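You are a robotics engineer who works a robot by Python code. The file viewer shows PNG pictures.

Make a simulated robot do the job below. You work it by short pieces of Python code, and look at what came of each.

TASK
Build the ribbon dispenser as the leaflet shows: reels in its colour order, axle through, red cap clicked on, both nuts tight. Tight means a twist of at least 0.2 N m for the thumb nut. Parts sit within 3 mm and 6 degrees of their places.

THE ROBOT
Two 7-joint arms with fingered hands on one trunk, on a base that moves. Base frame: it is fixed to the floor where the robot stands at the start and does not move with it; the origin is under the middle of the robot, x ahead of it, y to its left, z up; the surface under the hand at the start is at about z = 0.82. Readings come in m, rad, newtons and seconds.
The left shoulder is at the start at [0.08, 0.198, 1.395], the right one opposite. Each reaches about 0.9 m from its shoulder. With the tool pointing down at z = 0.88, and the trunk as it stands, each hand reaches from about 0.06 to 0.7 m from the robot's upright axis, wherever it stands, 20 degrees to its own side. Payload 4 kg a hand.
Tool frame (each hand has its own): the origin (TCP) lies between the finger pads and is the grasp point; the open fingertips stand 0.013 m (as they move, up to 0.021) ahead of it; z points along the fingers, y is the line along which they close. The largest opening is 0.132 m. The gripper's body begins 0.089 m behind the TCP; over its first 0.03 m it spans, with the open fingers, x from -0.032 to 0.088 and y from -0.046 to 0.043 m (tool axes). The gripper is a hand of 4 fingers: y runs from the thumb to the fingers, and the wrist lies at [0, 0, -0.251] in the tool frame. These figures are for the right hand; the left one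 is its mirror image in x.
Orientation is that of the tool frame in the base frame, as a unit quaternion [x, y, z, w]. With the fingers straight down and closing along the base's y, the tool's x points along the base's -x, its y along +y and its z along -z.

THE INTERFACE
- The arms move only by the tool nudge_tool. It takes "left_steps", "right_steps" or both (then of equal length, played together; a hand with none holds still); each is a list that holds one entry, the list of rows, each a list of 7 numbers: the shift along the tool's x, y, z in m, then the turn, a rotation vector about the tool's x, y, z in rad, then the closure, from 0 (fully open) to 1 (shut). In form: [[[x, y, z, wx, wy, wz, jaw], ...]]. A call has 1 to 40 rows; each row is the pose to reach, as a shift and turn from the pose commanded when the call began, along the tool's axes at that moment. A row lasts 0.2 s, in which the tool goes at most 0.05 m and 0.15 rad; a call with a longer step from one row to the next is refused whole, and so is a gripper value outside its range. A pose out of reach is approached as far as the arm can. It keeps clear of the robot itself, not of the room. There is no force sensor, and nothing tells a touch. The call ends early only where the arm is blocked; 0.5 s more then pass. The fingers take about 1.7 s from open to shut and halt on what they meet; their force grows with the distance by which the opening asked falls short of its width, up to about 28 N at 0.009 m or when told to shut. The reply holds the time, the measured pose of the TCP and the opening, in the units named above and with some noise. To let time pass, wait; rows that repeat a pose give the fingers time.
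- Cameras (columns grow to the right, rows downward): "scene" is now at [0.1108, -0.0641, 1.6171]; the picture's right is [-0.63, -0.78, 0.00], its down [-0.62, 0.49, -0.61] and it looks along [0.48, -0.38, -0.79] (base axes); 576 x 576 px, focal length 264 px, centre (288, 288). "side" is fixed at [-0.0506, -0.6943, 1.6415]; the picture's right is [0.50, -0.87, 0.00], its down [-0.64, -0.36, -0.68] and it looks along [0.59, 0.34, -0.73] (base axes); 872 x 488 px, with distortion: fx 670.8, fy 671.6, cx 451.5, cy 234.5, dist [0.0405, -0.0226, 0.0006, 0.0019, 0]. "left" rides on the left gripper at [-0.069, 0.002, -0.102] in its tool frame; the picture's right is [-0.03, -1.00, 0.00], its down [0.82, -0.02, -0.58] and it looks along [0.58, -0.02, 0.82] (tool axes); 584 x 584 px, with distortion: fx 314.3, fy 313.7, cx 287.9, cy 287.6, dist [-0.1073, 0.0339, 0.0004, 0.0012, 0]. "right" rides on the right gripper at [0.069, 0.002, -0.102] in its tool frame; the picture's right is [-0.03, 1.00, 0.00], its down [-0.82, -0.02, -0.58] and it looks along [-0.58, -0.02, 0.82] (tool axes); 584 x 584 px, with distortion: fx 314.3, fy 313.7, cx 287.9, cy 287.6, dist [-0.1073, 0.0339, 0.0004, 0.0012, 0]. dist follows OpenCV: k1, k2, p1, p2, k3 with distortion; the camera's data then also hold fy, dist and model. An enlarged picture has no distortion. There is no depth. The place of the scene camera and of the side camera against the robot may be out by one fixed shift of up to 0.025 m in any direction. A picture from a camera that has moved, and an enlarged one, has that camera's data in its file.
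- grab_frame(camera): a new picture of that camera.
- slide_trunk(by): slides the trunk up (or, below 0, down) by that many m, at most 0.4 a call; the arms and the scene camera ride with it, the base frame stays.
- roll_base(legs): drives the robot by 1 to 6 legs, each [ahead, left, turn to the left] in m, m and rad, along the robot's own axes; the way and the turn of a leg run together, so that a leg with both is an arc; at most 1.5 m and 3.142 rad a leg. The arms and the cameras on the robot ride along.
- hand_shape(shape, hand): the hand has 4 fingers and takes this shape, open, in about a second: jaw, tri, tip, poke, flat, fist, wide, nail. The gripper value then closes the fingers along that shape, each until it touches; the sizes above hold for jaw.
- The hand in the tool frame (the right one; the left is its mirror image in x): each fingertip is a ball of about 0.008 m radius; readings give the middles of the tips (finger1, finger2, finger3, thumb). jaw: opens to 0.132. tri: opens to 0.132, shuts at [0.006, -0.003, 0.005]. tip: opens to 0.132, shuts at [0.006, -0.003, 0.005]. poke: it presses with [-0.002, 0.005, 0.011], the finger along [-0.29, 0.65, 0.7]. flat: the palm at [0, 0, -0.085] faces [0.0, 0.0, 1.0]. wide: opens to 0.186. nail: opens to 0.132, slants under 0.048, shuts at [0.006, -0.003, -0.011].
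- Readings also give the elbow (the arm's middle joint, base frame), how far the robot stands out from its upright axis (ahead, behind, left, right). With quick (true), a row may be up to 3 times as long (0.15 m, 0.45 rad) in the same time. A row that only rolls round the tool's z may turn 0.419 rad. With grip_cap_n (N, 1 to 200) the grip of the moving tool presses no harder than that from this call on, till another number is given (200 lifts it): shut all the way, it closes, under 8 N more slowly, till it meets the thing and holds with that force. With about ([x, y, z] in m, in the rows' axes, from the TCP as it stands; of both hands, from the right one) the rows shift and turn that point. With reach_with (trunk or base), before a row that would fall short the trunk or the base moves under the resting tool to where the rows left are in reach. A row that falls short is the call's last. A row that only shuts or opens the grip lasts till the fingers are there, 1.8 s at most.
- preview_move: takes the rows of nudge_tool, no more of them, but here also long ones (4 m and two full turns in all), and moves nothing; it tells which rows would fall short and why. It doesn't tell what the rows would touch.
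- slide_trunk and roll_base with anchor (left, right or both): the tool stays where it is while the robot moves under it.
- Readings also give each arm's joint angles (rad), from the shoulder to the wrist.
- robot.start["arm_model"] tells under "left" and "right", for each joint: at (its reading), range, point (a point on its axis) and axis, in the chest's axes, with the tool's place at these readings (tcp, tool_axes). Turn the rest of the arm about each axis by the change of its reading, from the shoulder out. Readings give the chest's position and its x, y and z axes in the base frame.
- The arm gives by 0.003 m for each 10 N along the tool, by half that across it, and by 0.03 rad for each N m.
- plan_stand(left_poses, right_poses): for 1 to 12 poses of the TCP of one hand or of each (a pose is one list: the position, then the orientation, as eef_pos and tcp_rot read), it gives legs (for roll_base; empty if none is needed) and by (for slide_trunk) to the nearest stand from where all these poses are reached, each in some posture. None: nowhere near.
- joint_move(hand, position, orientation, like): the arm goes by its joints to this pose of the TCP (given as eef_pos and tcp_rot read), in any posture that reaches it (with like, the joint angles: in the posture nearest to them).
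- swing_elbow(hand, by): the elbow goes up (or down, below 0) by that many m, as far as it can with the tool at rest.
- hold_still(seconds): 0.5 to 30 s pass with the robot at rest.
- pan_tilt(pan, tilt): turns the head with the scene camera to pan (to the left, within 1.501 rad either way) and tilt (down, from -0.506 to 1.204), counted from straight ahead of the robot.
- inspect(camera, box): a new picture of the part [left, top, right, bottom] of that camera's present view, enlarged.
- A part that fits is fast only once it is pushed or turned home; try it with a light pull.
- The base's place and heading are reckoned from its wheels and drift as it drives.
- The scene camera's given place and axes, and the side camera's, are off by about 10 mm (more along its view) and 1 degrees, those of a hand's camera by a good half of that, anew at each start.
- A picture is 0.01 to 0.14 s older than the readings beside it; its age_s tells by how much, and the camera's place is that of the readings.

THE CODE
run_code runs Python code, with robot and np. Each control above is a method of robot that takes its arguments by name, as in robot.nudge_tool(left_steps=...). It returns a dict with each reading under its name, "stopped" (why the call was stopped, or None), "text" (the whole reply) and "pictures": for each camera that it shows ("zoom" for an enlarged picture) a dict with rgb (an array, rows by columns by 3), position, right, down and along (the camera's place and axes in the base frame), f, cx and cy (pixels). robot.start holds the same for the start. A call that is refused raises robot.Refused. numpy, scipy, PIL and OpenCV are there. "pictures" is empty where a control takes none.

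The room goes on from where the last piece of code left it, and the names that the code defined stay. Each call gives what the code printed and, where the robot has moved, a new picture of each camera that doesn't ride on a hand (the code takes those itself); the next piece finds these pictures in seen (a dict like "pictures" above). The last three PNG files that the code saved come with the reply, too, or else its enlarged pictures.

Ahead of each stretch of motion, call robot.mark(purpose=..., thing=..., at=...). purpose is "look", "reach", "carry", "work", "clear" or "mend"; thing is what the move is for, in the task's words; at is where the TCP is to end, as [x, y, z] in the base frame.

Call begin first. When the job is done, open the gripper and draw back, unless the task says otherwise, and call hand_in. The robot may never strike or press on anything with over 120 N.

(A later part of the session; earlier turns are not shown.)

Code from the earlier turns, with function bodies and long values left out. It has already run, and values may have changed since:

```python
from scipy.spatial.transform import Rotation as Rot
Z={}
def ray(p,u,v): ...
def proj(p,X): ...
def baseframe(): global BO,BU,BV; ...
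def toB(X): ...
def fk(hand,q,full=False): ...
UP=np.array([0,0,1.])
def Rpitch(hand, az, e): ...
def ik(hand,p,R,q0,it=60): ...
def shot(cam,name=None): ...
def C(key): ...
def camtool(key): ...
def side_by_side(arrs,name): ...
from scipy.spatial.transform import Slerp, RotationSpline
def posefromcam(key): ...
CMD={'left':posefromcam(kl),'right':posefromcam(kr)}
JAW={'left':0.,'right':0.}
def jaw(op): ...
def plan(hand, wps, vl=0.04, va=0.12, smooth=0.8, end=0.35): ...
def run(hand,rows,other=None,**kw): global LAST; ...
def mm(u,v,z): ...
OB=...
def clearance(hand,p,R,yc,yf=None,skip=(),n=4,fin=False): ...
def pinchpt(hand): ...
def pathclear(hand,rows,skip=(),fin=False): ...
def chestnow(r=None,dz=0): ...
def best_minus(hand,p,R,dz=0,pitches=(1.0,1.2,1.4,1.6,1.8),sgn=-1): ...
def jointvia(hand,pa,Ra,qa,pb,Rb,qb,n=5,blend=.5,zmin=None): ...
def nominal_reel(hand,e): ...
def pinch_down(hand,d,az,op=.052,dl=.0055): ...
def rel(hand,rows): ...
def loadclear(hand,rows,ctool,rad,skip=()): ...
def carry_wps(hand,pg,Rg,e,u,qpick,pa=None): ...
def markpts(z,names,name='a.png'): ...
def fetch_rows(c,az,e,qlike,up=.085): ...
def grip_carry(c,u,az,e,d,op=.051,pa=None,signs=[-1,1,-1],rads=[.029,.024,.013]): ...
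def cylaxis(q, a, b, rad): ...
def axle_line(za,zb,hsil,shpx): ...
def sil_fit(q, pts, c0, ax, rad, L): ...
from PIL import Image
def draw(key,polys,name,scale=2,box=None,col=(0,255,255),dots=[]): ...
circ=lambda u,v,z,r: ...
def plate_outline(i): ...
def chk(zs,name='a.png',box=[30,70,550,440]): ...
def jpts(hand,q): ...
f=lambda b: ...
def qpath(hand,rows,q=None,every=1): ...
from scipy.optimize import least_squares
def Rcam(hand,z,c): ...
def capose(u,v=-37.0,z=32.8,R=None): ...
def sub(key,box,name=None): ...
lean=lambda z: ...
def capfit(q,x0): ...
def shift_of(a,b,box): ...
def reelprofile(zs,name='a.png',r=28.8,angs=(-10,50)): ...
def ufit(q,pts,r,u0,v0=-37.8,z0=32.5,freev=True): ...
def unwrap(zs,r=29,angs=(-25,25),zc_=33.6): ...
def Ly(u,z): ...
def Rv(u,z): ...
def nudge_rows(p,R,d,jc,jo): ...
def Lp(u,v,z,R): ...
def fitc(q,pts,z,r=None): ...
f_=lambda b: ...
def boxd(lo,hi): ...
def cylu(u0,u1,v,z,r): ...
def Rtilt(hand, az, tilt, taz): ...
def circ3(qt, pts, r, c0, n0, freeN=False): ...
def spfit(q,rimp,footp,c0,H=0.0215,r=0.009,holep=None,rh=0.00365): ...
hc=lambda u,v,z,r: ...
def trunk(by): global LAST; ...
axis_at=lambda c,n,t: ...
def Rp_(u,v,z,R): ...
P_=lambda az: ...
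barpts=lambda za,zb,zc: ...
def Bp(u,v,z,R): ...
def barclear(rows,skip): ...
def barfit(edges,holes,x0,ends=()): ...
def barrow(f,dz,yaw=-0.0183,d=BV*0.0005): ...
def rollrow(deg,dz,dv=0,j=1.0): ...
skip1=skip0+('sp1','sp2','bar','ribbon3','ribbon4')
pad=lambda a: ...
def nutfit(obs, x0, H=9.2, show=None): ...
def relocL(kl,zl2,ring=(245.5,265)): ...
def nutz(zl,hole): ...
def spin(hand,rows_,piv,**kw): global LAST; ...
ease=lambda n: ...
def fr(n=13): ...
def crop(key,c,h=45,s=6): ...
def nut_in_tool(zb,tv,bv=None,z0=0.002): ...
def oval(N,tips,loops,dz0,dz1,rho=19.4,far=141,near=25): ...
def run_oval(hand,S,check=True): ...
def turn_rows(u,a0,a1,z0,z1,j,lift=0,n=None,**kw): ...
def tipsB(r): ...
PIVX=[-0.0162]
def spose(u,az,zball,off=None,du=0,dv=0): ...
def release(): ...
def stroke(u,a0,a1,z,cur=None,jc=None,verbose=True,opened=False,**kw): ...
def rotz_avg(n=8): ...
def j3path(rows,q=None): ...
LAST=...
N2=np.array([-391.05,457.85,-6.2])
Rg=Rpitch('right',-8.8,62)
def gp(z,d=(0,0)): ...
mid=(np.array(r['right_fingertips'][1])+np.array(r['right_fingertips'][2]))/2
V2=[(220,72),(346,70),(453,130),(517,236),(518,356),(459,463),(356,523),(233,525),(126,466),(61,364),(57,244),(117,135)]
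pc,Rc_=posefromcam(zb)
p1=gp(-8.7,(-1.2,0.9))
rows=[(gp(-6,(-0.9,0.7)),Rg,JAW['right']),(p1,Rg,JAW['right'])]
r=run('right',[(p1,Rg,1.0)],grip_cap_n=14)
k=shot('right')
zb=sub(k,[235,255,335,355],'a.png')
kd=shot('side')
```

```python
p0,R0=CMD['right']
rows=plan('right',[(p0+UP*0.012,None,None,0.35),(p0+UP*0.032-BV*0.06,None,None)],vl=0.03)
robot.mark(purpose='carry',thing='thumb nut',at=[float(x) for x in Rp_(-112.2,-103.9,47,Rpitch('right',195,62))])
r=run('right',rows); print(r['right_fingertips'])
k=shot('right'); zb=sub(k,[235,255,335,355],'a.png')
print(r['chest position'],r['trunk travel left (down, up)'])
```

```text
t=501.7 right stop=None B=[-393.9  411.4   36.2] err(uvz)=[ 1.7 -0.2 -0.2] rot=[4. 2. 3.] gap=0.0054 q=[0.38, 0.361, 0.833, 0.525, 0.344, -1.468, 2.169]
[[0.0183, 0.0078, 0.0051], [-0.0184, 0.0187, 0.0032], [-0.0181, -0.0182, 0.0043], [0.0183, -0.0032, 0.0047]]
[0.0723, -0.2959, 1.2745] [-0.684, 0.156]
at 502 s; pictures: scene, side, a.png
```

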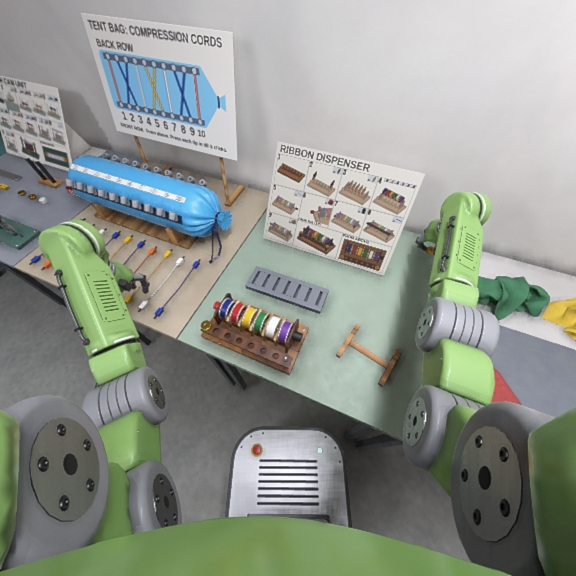

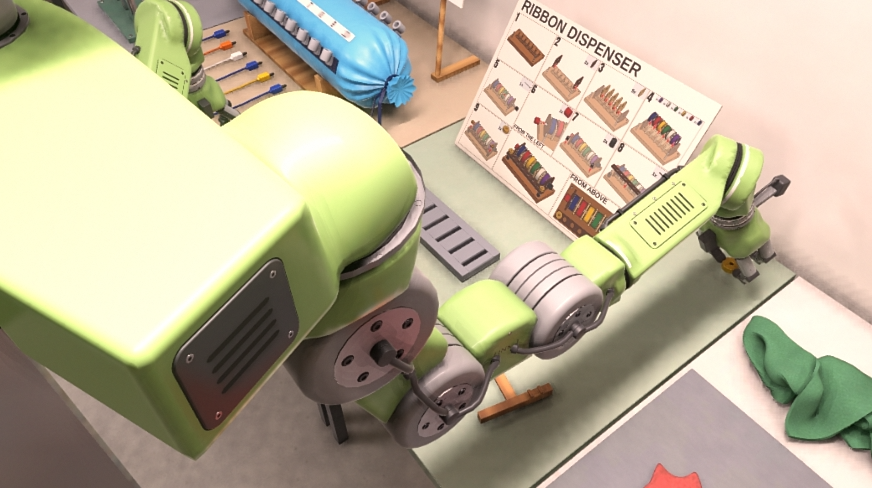

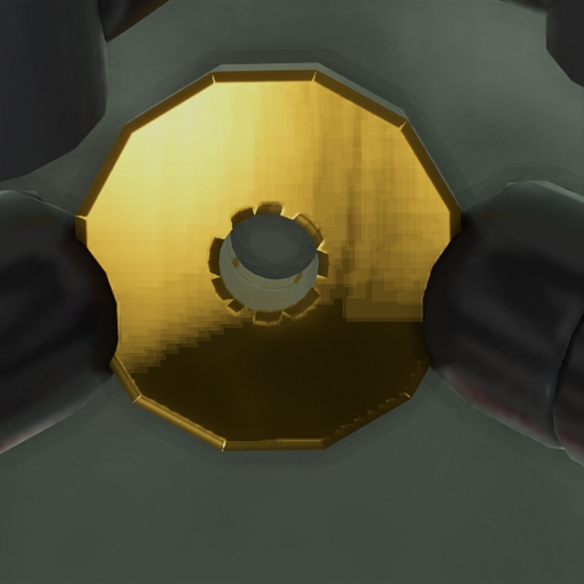

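```python
r=trunk(0.115)
k=shot('right'); zb=sub(k,[243,262,323,342],'a.png'); zc=sub(k,[268,286,296,314])
im=Z[zc]['rgb'].astype(float); Image.fromarray(np.clip((im/255)**0.55*255,0,255).astype(np.uint8)).save('b.png')
```

```text
t 503.7 stopped None chest dz 0.1131
left [ 331.7 -126.6  168.9] cmd [ 335.  -130.   175.9] [0.49, -0.246, 1.192, 1.075, 2.173, 2.384, -1.689]
right [-395.4  411.6  149.9] cmd [-395.5  411.6  151.5] [0.382, 0.365, 0.829, 0.525, 0.347, -1.471, 2.169]
at 504 s; pictures: scene, side, a.png, b.png
```

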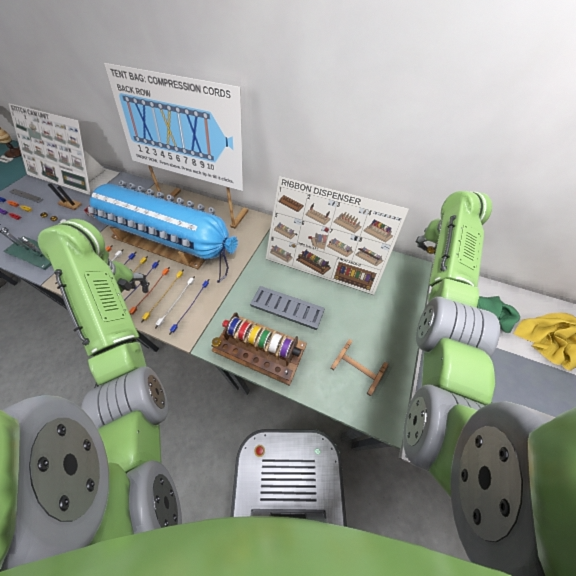

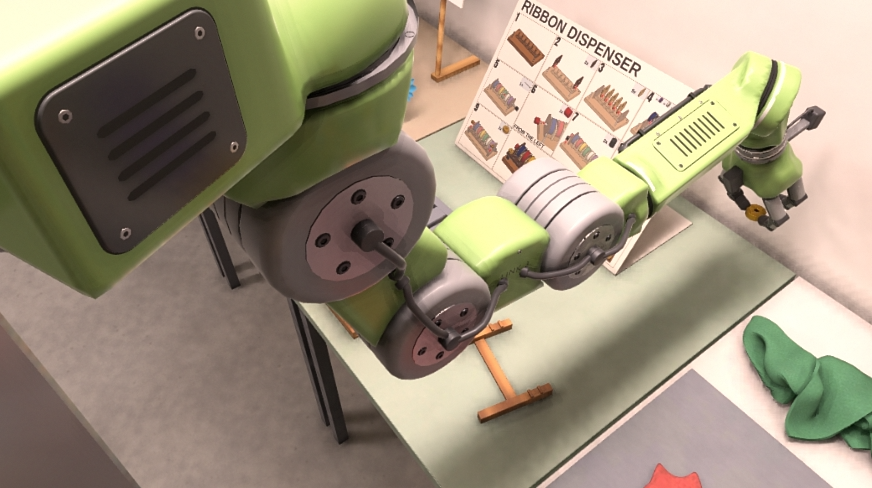

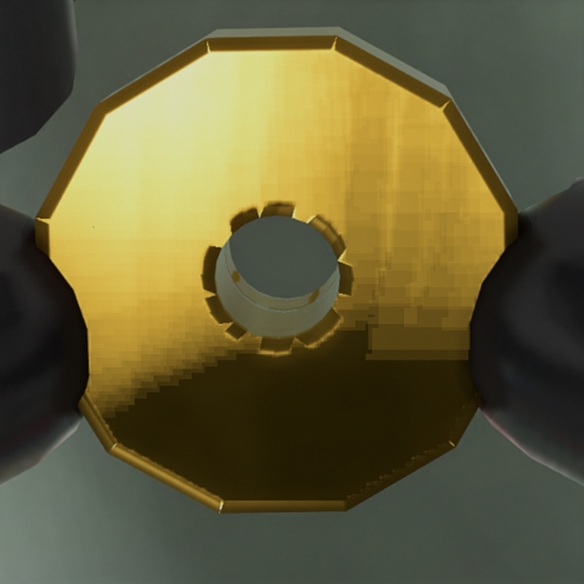

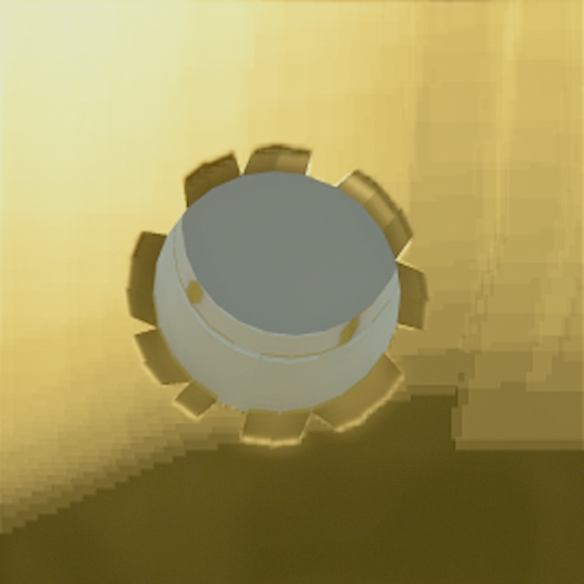

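```python
qa=camtool(zb); qb=camtool(zc)
V2=[(207,38),(337,36),(451,98),(517,214),(457,447),(348,512),(219,514),(107,451),(36,219),(99,104)]
top=[(154,295),(164,244),(203,193),(278,171),(340,188),(386,232),(401,290),(386,348),(340,395),(278,411),(215,394),(170,350)]
bot=[(183,225),(192,270),(222,309),(262,330),(296,334),(335,326),(370,303),(394,272)]
n0=np.array([np.cos(np.radians(62)),0,-np.sin(np.radians(62))])
print(Rg.T@UP,n0)
def nframe(x):
    n=n0+np.array([np.sin(np.radians(62)),0,np.cos(np.radians(62))])*x[3]+np.array([0,1,0])*x[4]; n/=np.linalg.norm(n)
    a=np.array([0,1.,0]); a-=n*(a@n); a/=np.linalg.norm(a); return x[:3]/1000,n,a,np.cross(n,a)
def resid(x):
    c,n,a,b=nframe(x); out=[]
    P=np.array([proj(qa,c-n*0.0005+0.0135*(a*np.cos(t)+b*np.sin(t))) for t in x[5]+np.arange(12)*np.pi/6])
    for pt in V2:
        d=P-np.array(pt); out+=list(d[np.argmin((d**2).sum(1))]/18.)
    for pts,dz in ((top,0.0003),(bot,0.013)):
        cc=c-n*dz
        for u,v in pts:
            o_,dd=ray(qb,u,v); t=(cc-o_)@n/(dd@n); out.append((np.linalg.norm(o_+t*dd-cc)*1000-x[6])*2)
    return np.array(out)
s=least_squares(resid,[-15,0,1,0,0,np.radians(15),3.35],x_scale=[1,1,1,.03,.03,.03,1]); print(np.round(s.x,3),np.abs(s.fun).max())
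cN,nN,_,_=nframe(s.x); print(cN,nN,'e for level',np.degrees(np.arctan2(-nN[2],nN[0])))
```

```text
[ 0.4695  0.     -0.8829] [ 0.4695  0.     -0.8829]
[-13.898  -0.12    3.128   0.004   0.      0.257   3.366] 0.2920299831312339
[-0.0139 -0.0001  0.0031] [ 0.4729  0.0005 -0.8811] e for level 61.7762081543245
at 504 s; pictures: none, as the robot has not moved
```

```python
U2=-112.2
offN=np.array([0.,-0.5,1.0])
def np_(az,z,d=(0,0),e=61.8):
    R=Rpitch('right',az,e); return mm(U2+d[0]-offN[0],-103.9+d[1]-offN[1],z-offN[2])-R@cN,R
SK3=skip1+('nut1','nut2','baron','stud-1')
for az in (170,180,190,200,210,220,230):
    p,R=np_(az,48.6); print(az,clearance('right',p,R,4,18.5,skip=SK3,n=2,fin=True),clearance('right',p,R,33,33,skip=SK3,n=1,fin=True),best_minus('right',p,R))
```

```text
170 [(9.0, 'plate7', 'fingerFar'), (16.2, 'reel6', 'fingerFar')] [(12.5, 'plate6', 'fingerFar')] (np.float64(0.4345968471758539), array([-0.4059, -0.5359,  1.2065,  0.9615,  1.3564, -2.4277,  0.42  ]))
180 [(13.4, 'plate7', 'fingerFar'), (19.3, 'plate6', 'fingerFar')] [(17.8, 'plate6', 'fingerFar')] (np.float64(0.3527896414823948), array([-0.4381, -0.4824,  1.2231,  0.8745,  1.3764, -2.5096,  0.336 ]))
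190 [(17.5, 'plate7', 'fingerFar'), (23.4, 'plate6', 'fingerFar')] [(24.1, 'plate6', 'fingerFar')] (np.float64(0.31382641986216475), array([-0.4743, -0.4649,  1.3442,  0.6741,  1.3061, -2.4897,  0.1591]))
200 [(20.4, 'plate7', 'fingerFar'), (28.3, 'plate6', 'fingerFar')] [(30.5, 'plate7', 'fingerFar')] (np.float64(0.3049279605678077), array([-0.5137, -0.411 ,  1.3333,  0.6219,  1.3049, -2.5574,  0.071 ]))
210 [(17.1, 'plate7', 'fingerFar'), (26.4, 'head', 'fingerFar')] [(25.1, 'head', 'fingerFar')] (np.float64(0.24057630120913887), array([-0.5555, -0.3649,  1.3157,  0.5885,  1.2987, -2.6218, -0.0174]))
220 [(13.3, 'plate7', 'fingerFar'), (23.0, 'head', 'fingerFar')] [(19.3, 'head', 'fingerFar')] (np.float64(0.2169214040156473), array([-0.5989, -0.3476,  1.4411,  0.3726,  1.1433, -2.5124, -0.2589]))
230 [(9.3, 'plate7', 'fingerFar'), (20.9, 'head', 'fingerFar')] [(15.1, 'head', 'fingerFar')] (np.float64(0.26852727695670175), array([-0.6436, -0.32  ,  1.3836,  0.424 ,  1.1452, -2.5938, -0.3295]))
at 504 s; pictures: none, as the robot has not moved
```

```python
def wp(u,v,z,az,e=61.8):
    R=Rpitch('right',az,e); return (mm(u,v,z)-R@cN,R,None)
AZ0=208
wps=[wp(-388,330,135,18,68),wp(-345,225,130,62,76),wp(-275,125,130,108,76),wp(-205,20,128,152,70),wp(-150,-75,118,190,64),np_(AZ0,92,(-2,-1))+(None,),np_(AZ0,66)+(None,0.4)]
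rows=plan('right',wps,vl=0.036,va=0.138); print(len(rows))
q=np.array(LAST['right_joint angles']); o,Rc=chestnow()
for i,(p,R,j) in enumerate(rows):
    q,e=ik('right',Rc.T@(p-o),Rc.T@R,q,it=200); pts=fk('right',q,True)[2]
    if i%2==0 or i==len(rows)-1: print(np.round(toB(p)*1000),np.round(q,2),np.round(pts[2],3),round(e,4))
print(sorted((clearance('right',p,R,4,18.5,skip=SK3,n=1,fin=True)[0]+(i,)) for i,(p,R,j) in enumerate(rows))[:3])
print(robot.preview_move(right_steps=[rel('right',rows)])['text'])
```

```text
31
[-394.  401.  150.] [ 0.39  0.32  0.86  0.55  0.39 -1.5   2.09] [ 0.127 -0.217 -0.159] 0.0
[-388.  361.  145.] [ 0.44  0.18  0.98  0.62  0.58 -1.64  1.84] [ 0.105 -0.209 -0.165] 0.0
[-376.  322.  142.] [ 0.45  0.07  1.06  0.67  0.72 -1.78  1.63] [ 0.088 -0.201 -0.167] 0.0
[-358.  283.  140.] [ 0.44 -0.03  1.14  0.71  0.83 -1.93  1.46] [ 0.073 -0.194 -0.167] 0.0
[-340.  245.  137.] [ 0.42 -0.12  1.2   0.74  0.92 -2.07  1.31] [ 0.06  -0.188 -0.166] 0.0
[-318.  207.  136.] [ 0.38 -0.22  1.26  0.8   1.01 -2.19  1.16] [ 0.044 -0.183 -0.164] 0.0
[-294.  170.  136.] [ 0.32 -0.32  1.32  0.86  1.09 -2.29  1.02] [ 0.027 -0.179 -0.159] 0.0
[-270.  133.  136.] [ 0.26 -0.41  1.37  0.91  1.16 -2.39  0.89] [ 0.012 -0.179 -0.153] 0.0
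[-247.   94.  136.] [ 0.18 -0.5   1.41  0.93  1.25 -2.49  0.77] [-0.001 -0.181 -0.147] 0.0
[-225.   54.  136.] [ 0.1  -0.57  1.46  0.94  1.35 -2.59  0.68] [-0.012 -0.187 -0.141] 0.0
[-203.   15.  136.] [-0.   -0.62  1.51  0.92  1.43 -2.68  0.59] [-0.02  -0.196 -0.136] 0.0
[-183.  -24.  133.] [-0.13 -0.65  1.55  0.87  1.51 -2.77  0.53] [-0.023 -0.209 -0.133] 0.0
[-163.  -63.  129.] [-0.27 -0.65  1.59  0.78  1.58 -2.85  0.47] [-0.02  -0.223 -0.133] 0.0
[-141.  -95.  118.] [-0.43 -0.58  1.58  0.67  1.56 -2.86  0.35] [-0.006 -0.234 -0.14 ] 0.0
[-119. -113.   93.] [-0.54 -0.43  1.42  0.63  1.53 -2.86  0.24] [ 0.018 -0.232 -0.153] 0.0
[-117. -113.   74.] [-0.55 -0.38  1.29  0.7   1.49 -2.81  0.2 ] [ 0.025 -0.228 -0.156] 0.0001
[(20.8, 'plate7', 'fingerFar', 30), (24.0, 'plate7', 'fingerFar', 29), (32.3, 'plate7', 'fingerFar', 28)]
every row is in reach
right fingertips at the last pose, as now bent (base frame): [[0.355, -0.29, 0.917], [0.386, -0.277, 0.901], [0.389, -0.312, 0.901], [0.357, -0.299, 0.918]]
at 504 s; pictures: scene, side
```

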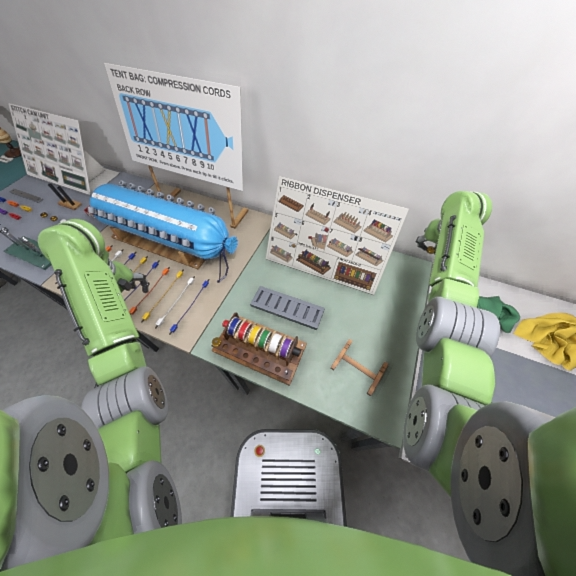

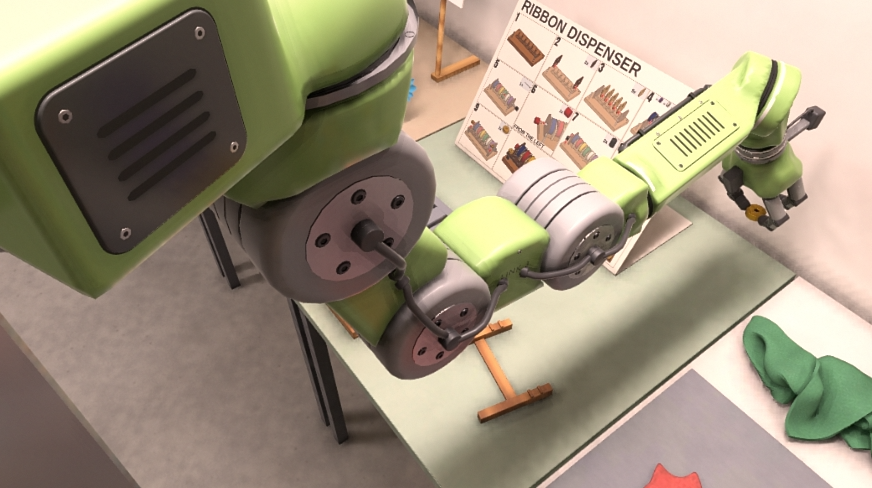

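```python
AZ0=203
wps=[wp(-388,330,130,18,68),wp(-345,228,120,62,76),wp(-278,128,116,108,78),wp(-210,20,112,152,76),wp(-158,-78,100,187,72),np_(AZ0,82,(-3,-1),66)+(None,),np_(AZ0,65.5)+(None,0.4)]
rows=plan('right',wps,vl=0.036,va=0.138); print(len(rows))
q=np.array(LAST['right_joint angles']); m6=[]
for i,(p,R,j) in enumerate(rows):
    q,e=ik('right',Rc.T@(p-o),Rc.T@R,q,it=200); m6.append(round(q[5],2))
print(m6[-10:])
cl=sorted((clearance('right',p,R,4,18.5,skip=SK3,n=1,fin=True)[0]+(i,)) for i,(p,R,j) in enumerate(rows))[:4]; print(cl)
nutcl=sorted((min((float(f(toB(p+R@cN-R@nN*0.006)[None]*1000)[0])-15,nm) for nm,f in OB.items() if nm not in SK3),i) for i,(p,R,j) in enumerate(rows))[:3]; print(nutcl)
assert cl[0][0]>12 and nutcl[0][0][0]>8
robot.mark(purpose='carry',thing='thumb nut',at=[float(x) for x in np_(AZ0,48.6)[0]])
r=run('right',rows); print(r['right_fingertips'])
k=shot('right','c.png'); zb=sub(k,[243,262,323,342],'a.png')
ks=shot('scene'); ze=sub(ks,[262,335,322,395],'b.png')
```

```text
30
[np.float64(-2.57), np.float64(-2.6), np.float64(-2.63), np.float64(-2.66), np.float64(-2.68), np.float64(-2.71), np.float64(-2.74), np.float64(-2.76), np.float64(-2.77), np.float64(-2.77)]
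[(21.9, 'plate7', 'fingerFar', 29), (25.6, 'plate7', 'fingerFar', 28), (31.2, 'plate7', 'fingerFar', 27), (32.0, 'plate7', 'fingerFar', 26)]
[((13.236477721749306, 'plate7'), 29), ((16.053560613435405, 'plate7'), 28), ((23.251463127797102, 'plate7'), 27)]
t=510.9 right stop=None B=[-117.8 -113.6   74.6] err(uvz)=[-1.5 -0.2  0.8] rot=[-5.  0.  1.] gap=0.0055 q=[-0.531, -0.419, 1.377, 0.611, 1.347, -2.63, 0.098]
[[0.0183, 0.0078, 0.0051], [-0.0177, 0.0164, 0.0043], [-0.018, -0.0175, 0.0048], [0.0183, -0.0032, 0.0047]]
at 511 s; pictures: scene, side, c.png, a.png, b.png
```

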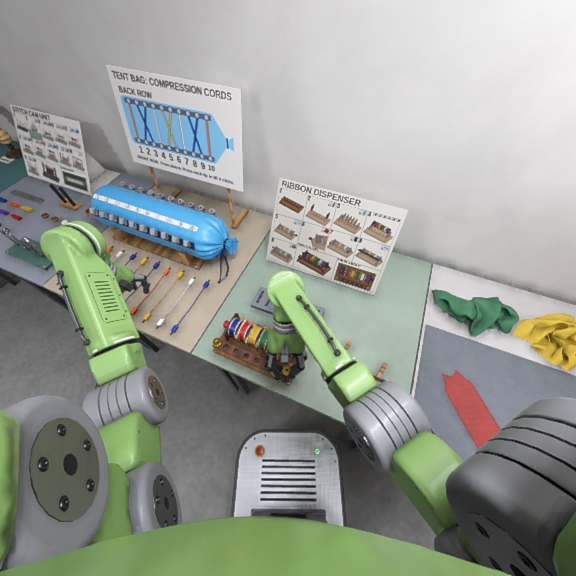

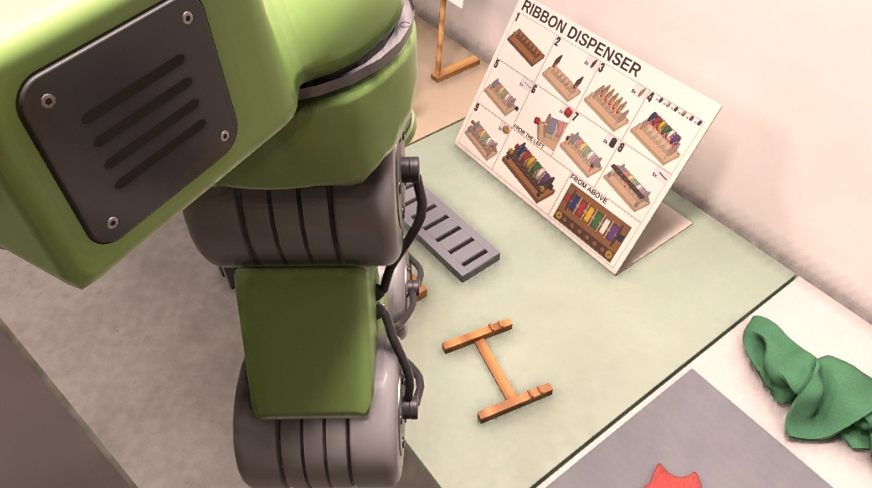

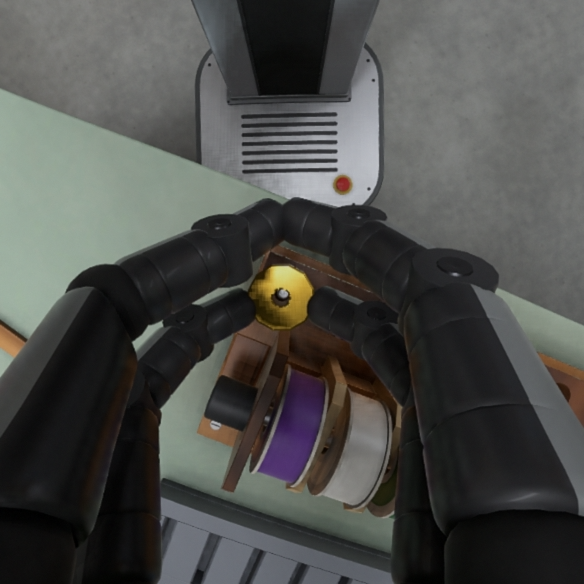

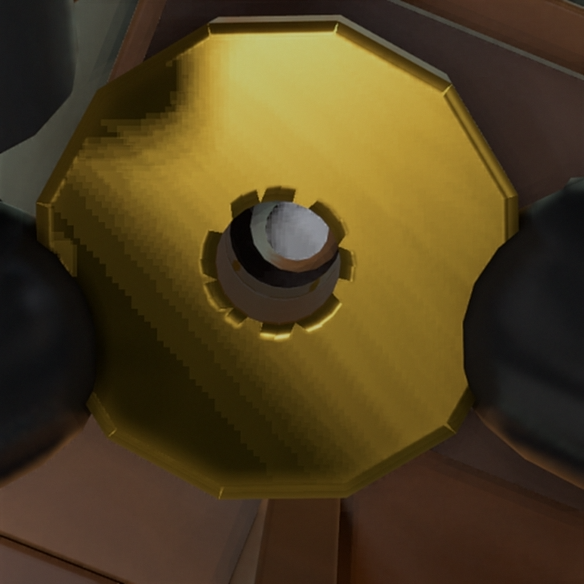

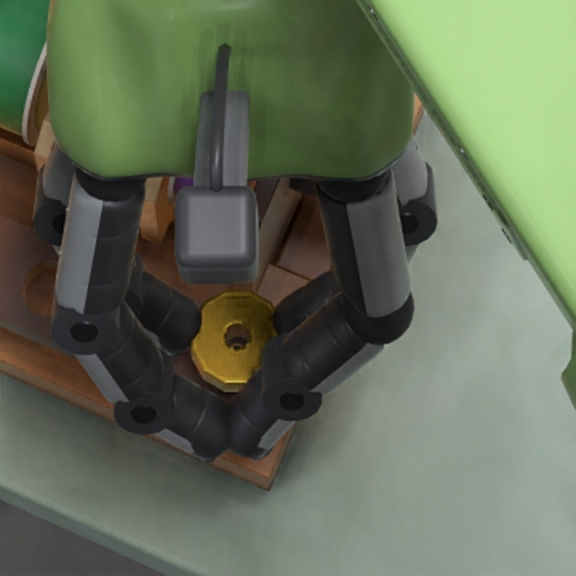

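```python
zc=sub(k,[268,284,296,312])
im=Z[zc]['rgb'].astype(float); Image.fromarray(np.clip((im/255)**0.5*255,0,255).astype(np.uint8)).save('b.png')
im=Z[zb]['rgb'].astype(float); Image.fromarray(np.clip((im/255)**0.5*255,0,255).astype(np.uint8)).save('a.png')
```

```text
at 511 s; pictures: b.png, a.png
```

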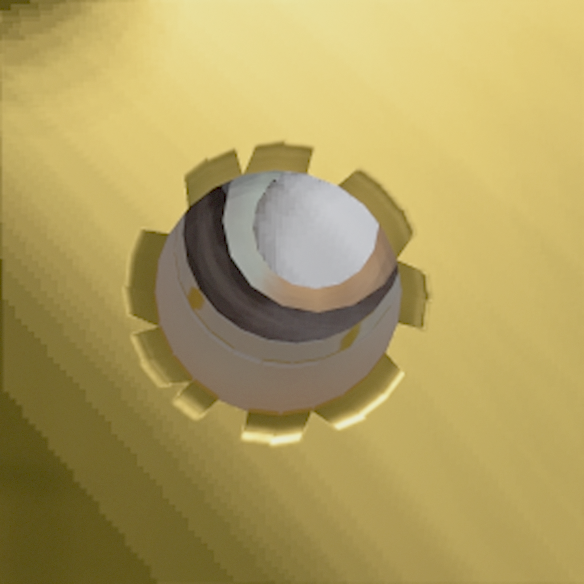

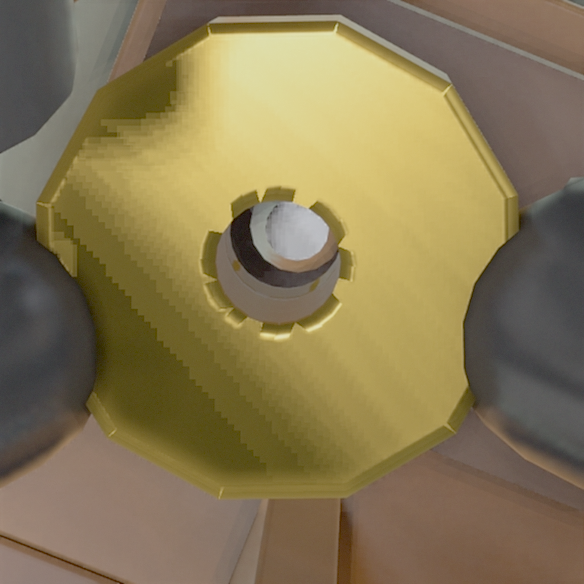

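```python
qa=camtool(zb); qb=camtool(zc)
V2=[(208,23),(338,22),(452,84),(518,198),(456,433),(347,498),(219,500),(106,437),(37,205),(99,90)]
top=[(157,295),(166,244),(205,193),(280,171),(342,188),(388,232),(402,290),(388,348),(342,395),(280,411),(217,394),(172,350)]
bot=[(184,232),(192,276),(222,316),(262,337),(296,342),(335,335),(370,312),(395,280)]
s=least_squares(resid,[-15,0,1,0,0,np.radians(15),3.35],x_scale=[1,1,1,.03,.03,.03,1]); print(np.round(s.x,3),np.abs(s.fun).max())
cN,nN,_,_=nframe(s.x); print(cN,nN,'e for level',np.degrees(np.arctan2(-nN[2],nN[0])))
pc,Rc_=posefromcam(zb)
print('top',toB(pc+Rc_@cN)*1000,'mouth',toB(pc+Rc_@(cN-nN*0.013))*1000,'axis',np.round([(Rc_@nN)@BU,(Rc_@nN)@BV],3))
print('tip',fitc(C(zc),[(255,228),(262,258),(285,280),(316,288),(350,279),(372,256),(378,228),(264,194)],46.2))
```

```text
[-13.32   -0.065   3.663   0.017   0.002   0.255   3.361] 0.19251088808472774
[-0.0133 -0.0001  0.0037] [ 0.4843  0.0018 -0.8749] e for level 61.03021278322993
top [-112.0668 -104.7209   64.7556] mouth [-112.0049 -104.4889   51.7578] axis [-0.005 -0.018]
tip (array([-111.29, -104.06,    1.95]), 0.02)
at 511 s; pictures: none, as the robot has not moved
```

```python
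mouth=cN-nN*0.013
p0,R0=CMD['right']; M0=p0+R0@mouth
def mp(du,dv,dz,az=AZ0,e=61.3):
    R=Rpitch('right',az,e); return (M0+BU*du/1000+BV*dv/1000+UP*dz/1000-R@mouth,R,1.0)
r=run('right',[mp(0.4,0.2,-2.5),mp(0.6,0.3,-5.0)])
k=shot('right'); zc=sub(k,[268,284,296,312])
im=Z[zc]['rgb'].astype(float); Image.fromarray(np.clip((im/255)**0.5*255,0,255).astype(np.uint8)).save('b.png')
```

```text
t=511.6 right stop=None B=[-115.2 -113.    71.1] err(uvz)=[ 0.4 -0.1  2.2] rot=[-2. -5.  6.] gap=0.0055 q=[-0.529, -0.393, 1.349, 0.599, 1.344, -2.621, 0.087]
at 512 s; pictures: scene, side, b.png
```

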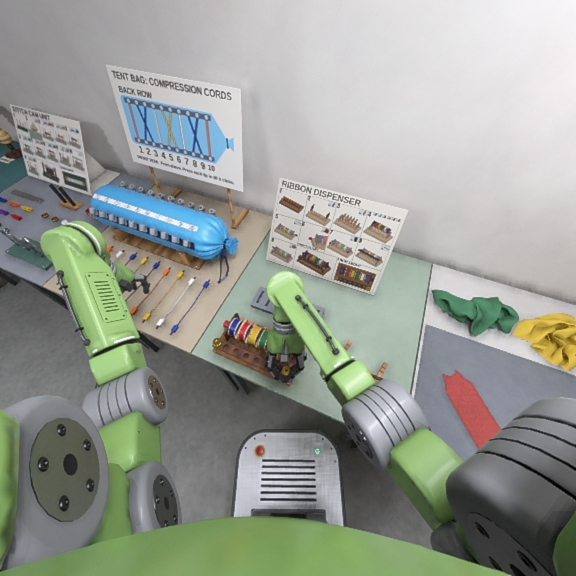

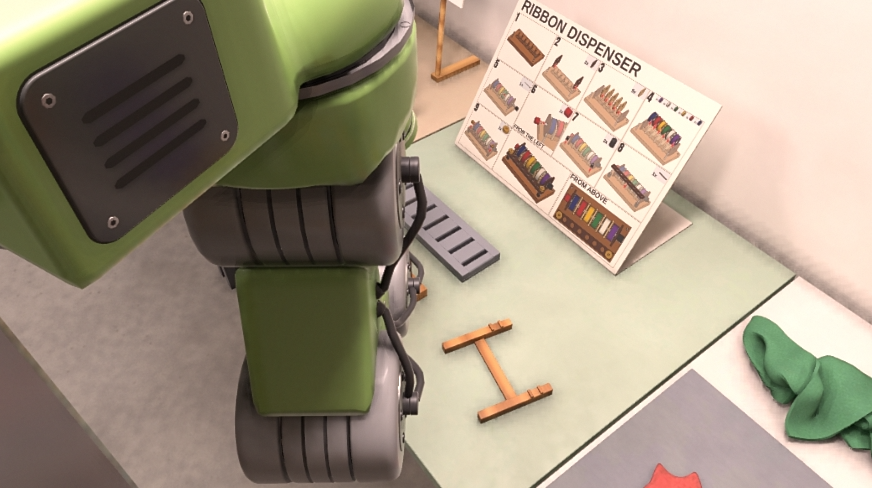

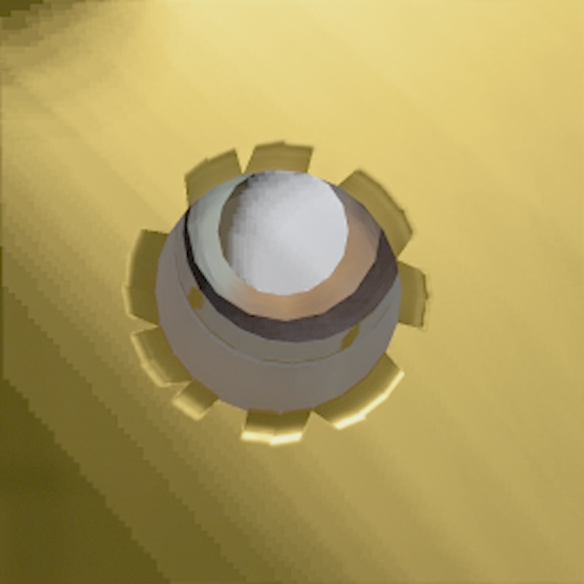

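```python
r=run('right',[mp(0.4,0.3,-8),mp(0.4,0.3,-11.5),mp(0.4,0.3,-15),mp(0.4,0.3,-17.5),mp(0.4,0.3,-18.6)]); print(r['right_fingertips'])
k=shot('right'); zb=sub(k,[243,262,323,342],'a.png')
pc,Rc_=posefromcam(zb); print('top',toB(pc+Rc_@cN)*1000)
```

```text
t=512.8 right stop=None B=[-115.5 -112.1   57.1] err(uvz)=[0.3 0.7 1.8] rot=[-2. -1.  1.] gap=0.0055 q=[-0.527, -0.374, 1.288, 0.625, 1.307, -2.581, 0.047]
[[0.0183, 0.0078, 0.0051], [-0.0177, 0.0164, 0.0043], [-0.018, -0.0175, 0.0048], [0.0183, -0.0032, 0.0047]]
top [-112.2336 -104.4089   46.5218]
at 513 s; pictures: scene, side, a.png
```

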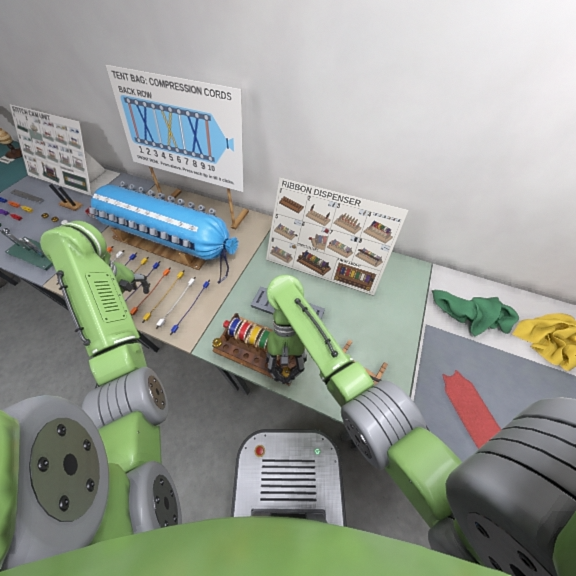

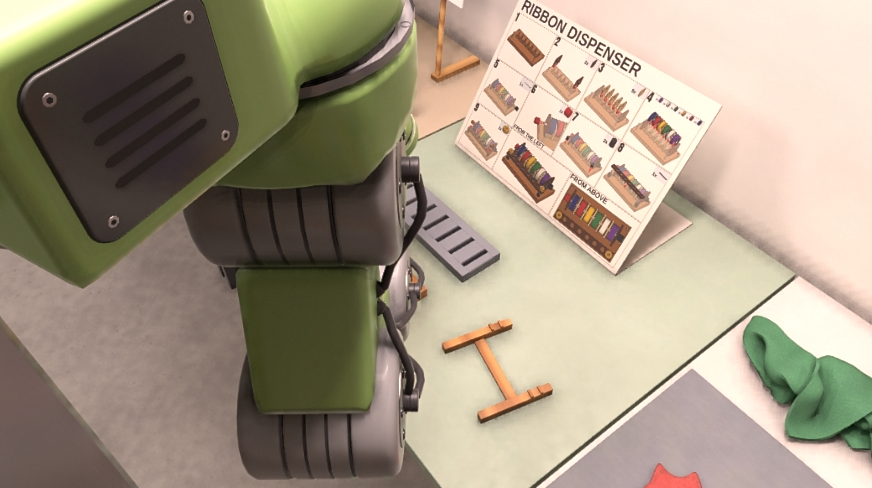

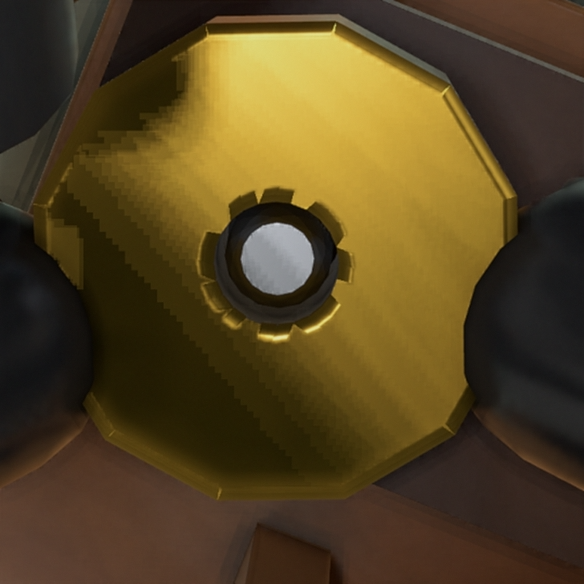

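```python
rows=[mp(0.4,0.3,-18.6-1.0*min(1,2*f),az=AZ0-31*f) for f in fr(5)]
print([clearance('right',p+UP*0.002,R,4,17.5,skip=SK3,n=1,fin=True)[0] for p,R,j in rows[-2:]],clearance('right',rows[-1][0]+UP*0.002,rows[-1][1],33,33,skip=SK3,n=2,fin=True))
robot.mark(purpose='work',thing='thumb nut',at=[float(x) for x in rows[-1][0]])
r=run('right',rows); print(r['right_fingertips'])
k=shot('right'); zb=sub(k,[243,262,323,342],'a.png')
pc,Rc_=posefromcam(zb); print('top',toB(pc+Rc_@cN)*1000)
```

```text
[(11.1, 'plate7', 'fingerFar'), (9.1, 'plate7', 'fingerFar')] [(12.5, 'plate6', 'fingerFar'), (15.6, 'reel6', 'fingerFar')]
t=514.2 right stop=None B=[-111.  -113.3   56.2] err(uvz)=[-0.5  0.2  1.9] rot=[-2. -2.  3.] gap=0.0056 q=[-0.412, -0.567, 1.365, 0.749, 1.262, -2.314, 0.272]
[[0.0183, 0.0078, 0.0051], [-0.0177, 0.0164, 0.0043], [-0.018, -0.0175, 0.0048], [0.0183, -0.0032, 0.0047]]
top [-112.0066 -104.5268   46.1778]
at 514 s; pictures: scene, side, a.png
```

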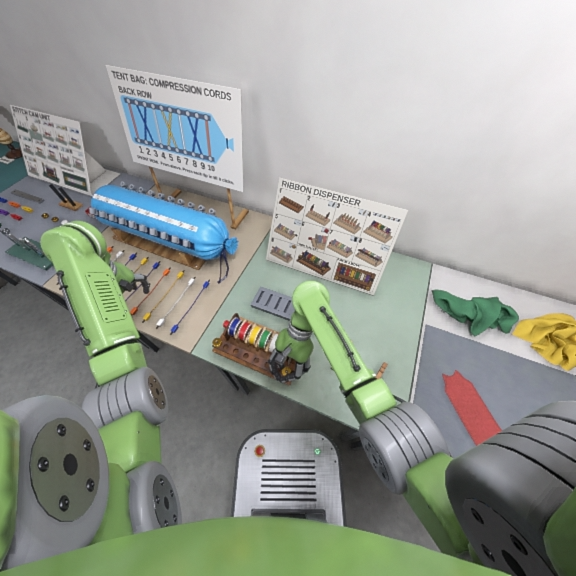

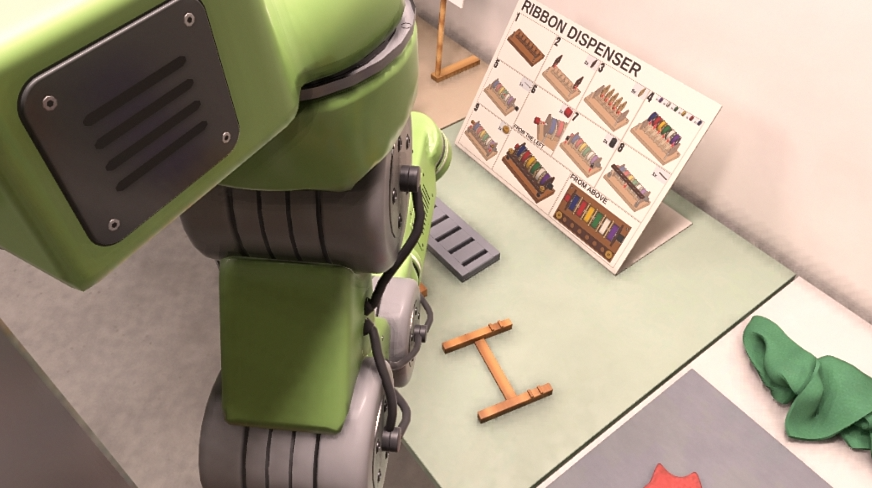

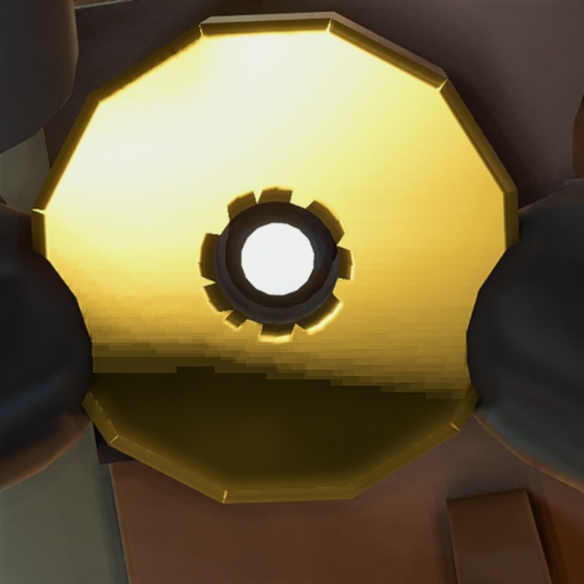

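```python
r=release(); print(r['right_fingertips'])
offS=np.array([-0.2,0.,1.9]); PIVX[0]=-0.0179
pT,RT=spose(U2,198,44.8)
p0,R0=CMD['right']; pv=np.array([-0.0179,0,0.0052]); c0=p0+R0@pv; c1=pT+RT@pv
sl=Slerp([0,1],Rot.from_matrix([R0,RT])); rows=[]
for f in fr(6):
    R=sl(f).as_matrix(); rows.append((c0+(c1-c0)*f+UP*0.001*np.sin(np.pi*f)-R@pv,R,jaw(0.050-0.018*max(0,(f-0.4)/0.6))))
tr=mm(*offS)-mm(0,0,0)
print(pathclear('right',[(p+tr,R,j) for p,R,j in rows],skip=SK3,fin=True))
r=run('right',rows); print(tipsB(r))
k=shot('right'); zh1=sub(k,[205,235,365,395],'a.png'); zb=sub(k,[235,262,325,352],'b.png')
```

```text
t=515.3 right stop=None B=[-111.2 -115.8   54.2] err(uvz)=[-0.7 -2.3 -0.1] rot=[-0. -4.  4.] gap=0.0502 q=[-0.412, -0.567, 1.36, 0.749, 1.262, -2.311, 0.271]
[[0.0181, 0.0321, 0.005], [-0.0175, 0.0339, 0.0046], [-0.0187, -0.0341, 0.0059], [0.018, -0.0329, 0.0048]]
[(15.8, 0, 'plate6', 'fingerFar'), (20.8, 1, 'plate6', 'fingerFar')]
t=517.0 right stop=None B=[-118.4 -120.4   47.7] err(uvz)=[-0.8  0.5 -0.4] rot=[-0.  0.  4.] gap=0.0307 q=[-0.745, -0.785, 1.239, 1.23, 0.703, -2.077, -0.042]
([[-92.3, -109.9, 42.8], [-131.1, -96.9, 43.8]], [[-18.1, 21.5, 4.9], [-18.3, -19.4, 3.9]])
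at 517 s; pictures: scene, side, a.png, b.png
```

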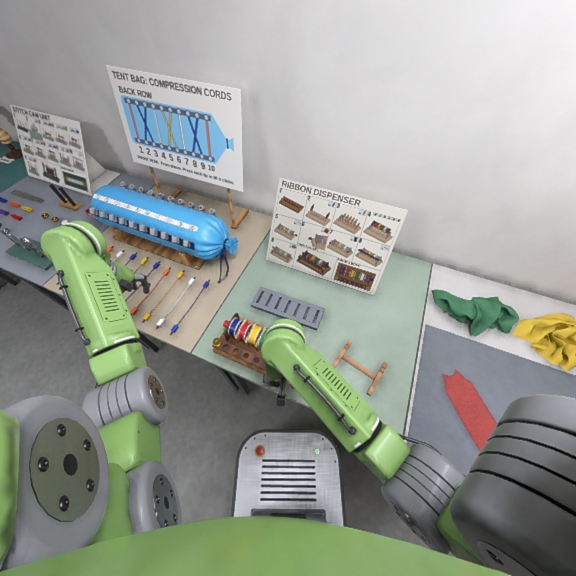

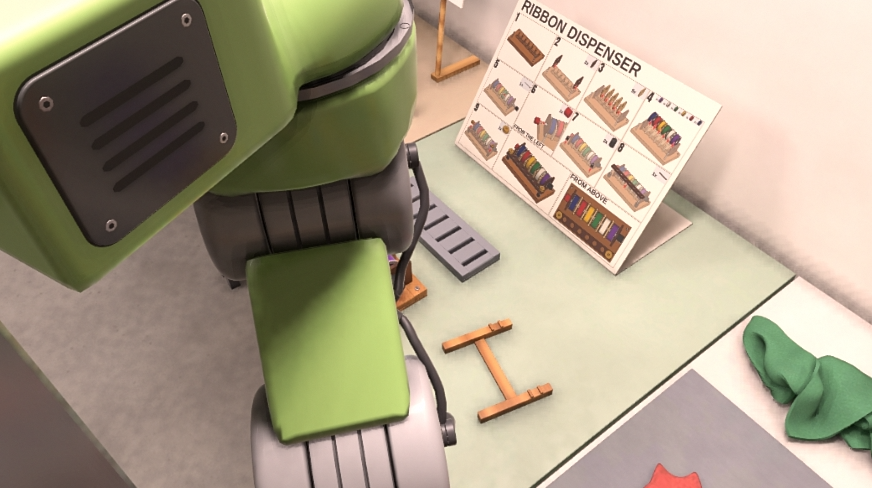

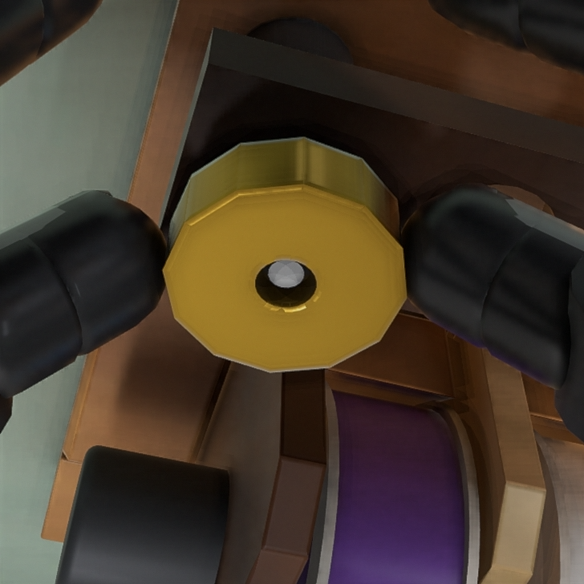

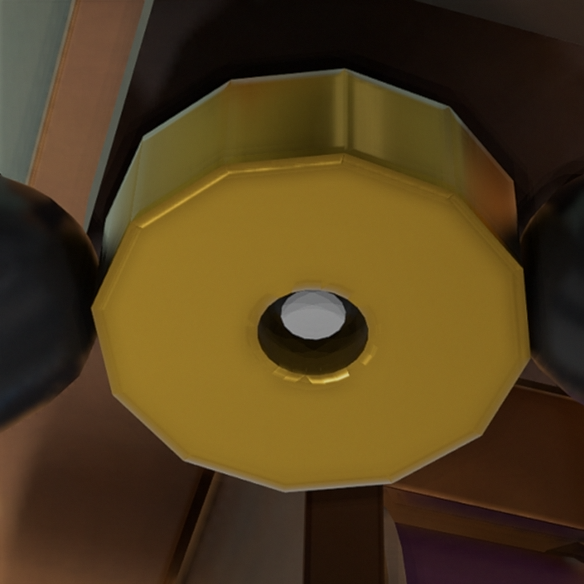

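```python
n_,ph_=nut_in_tool(zb,[(227,169),(342,155),(449,194),(523,270),(529,360),(482,436),(388,486),(285,491),(185,463),(113,395),(93,307),(131,222)],[(231,80),(345,69),(447,107),(143,135)])
p_true=np.array(r['right_eef_pos']); R_true=Rot.from_quat(r['right_tcp_rot']).as_matrix()
print('nut top from readings',toB(p_true+R_true@n_/1000)*1000)
offS=np.array([-0.7,0.3,-0.2]); tr=mm(*offS)-mm(0,0,0)
for w in (32,38,42):
    S=oval((-17.9,0.),(8+w/2,-8-w/2),1,0,0,rho=15.3,near=18); p0,R0=CMD['right']
    print(w,pathclear('right',[(p0+tr+R0@(s_/1000),R0,jaw(w/1000)) for s_ in S],skip=SK3))
p0,R0=CMD['right']
r=run('right',[(p0+UP*0.0015,R0,jaw(0.038))]*2); print(r['right_fingertips'])
```

```text
nut in tool [-18.7    0.56] top z 0.15 phase 9.9 res 5.2
nut top from readings [-111.989  -102.7972   47.5666]
32 [(5.8, 3, 'plate7', 'fingerFar'), (8.0, 4, 'plate7', 'fingerFar')]
38 [(5.8, 3, 'plate7', 'fingerFar'), (8.0, 4, 'plate7', 'fingerFar')]
42 [(5.8, 3, 'plate7', 'fingerFar'), (8.0, 4, 'plate7', 'fingerFar')]
t=517.9 right stop=None B=[-117.6 -121.4   50. ] err(uvz)=[-0.1 -0.4  0.4] rot=[ 4. -1.  2.] gap=0.0374 q=[-0.745, -0.787, 1.246, 1.23, 0.709, -2.084, -0.037]
[[0.0173, 0.0266, 0.0052], [-0.0181, 0.0267, 0.0048], [-0.0173, -0.0276, 0.0053], [0.0178, -0.0266, 0.005]]
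at 518 s; pictures: scene, side
```

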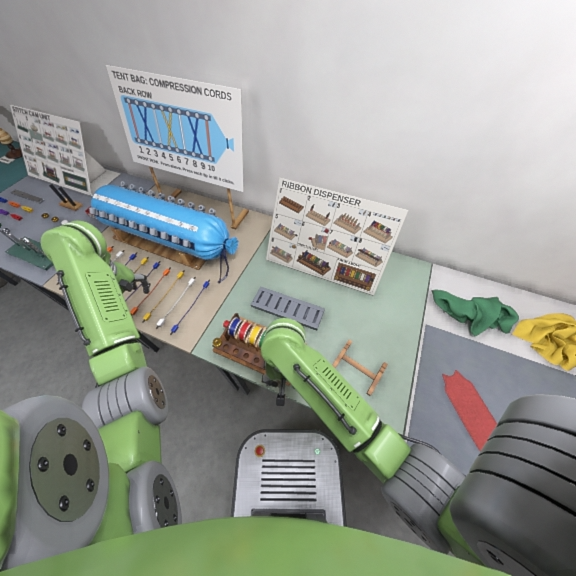

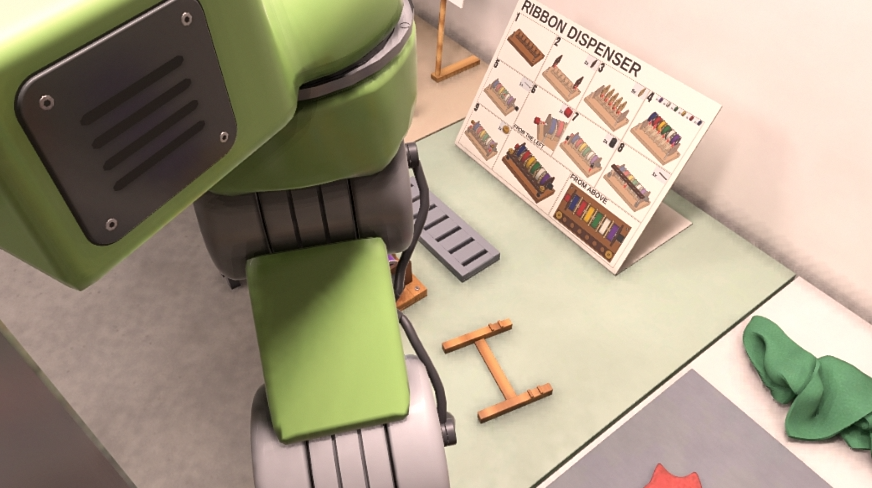

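```python
k=shot('right'); z1_=sub(k,[254,282,308,336])
S=oval((-19.0,0.1),(26.8,-27.3),5,0.3,1.0,rho=15.3,near=18)
rows=run_oval('right',S); print(len(rows))
print(pathclear('right',[(p+tr,R,j) for p,R,j in rows],skip=SK3))
robot.mark(purpose='work',thing='thumb nut',at=[float(x) for x in rows[-1][0]])
r=run('right',rows)
print(tipsB(r), r['chest position'])
k=shot('right'); zh1=sub(k,[205,235,365,395],'a.png'); z0_=z1_; z1_=sub(k,[254,282,308,336])
side_by_side([Z[z0_]['rgb'],Z[z1_]['rgb']],'b.png')
```

```text
77
[(5.2, 3, 'plate7', 'fingerFar'), (5.2, 18, 'plate7', 'fingerFar')]
t=526.4 right stop=None B=[-105.5 -138.5   48.9] err(uvz)=[-3.6  0.7 -0. ] rot=[-1. -4. -2.] gap=0.0389 q=[-0.824, -0.784, 1.286, 1.168, 0.691, -2.058, 0.031]
t=534.3 right stop=None B=[-117.8 -118.8   48.5] err(uvz)=[-0.9  1.2 -0.1] rot=[ 4. -1.  2.] gap=0.0381 q=[-0.744, -0.813, 1.311, 1.164, 0.686, -2.044, -0.061]
([[-88.0, -110.0, 43.2], [-138.2, -93.7, 43.7]], [[-17.6, 25.6, 5.2], [-17.5, -27.2, 4.8]]) [0.0718, -0.294, 1.392]
at 534 s; pictures: scene, side, a.png, b.png
```

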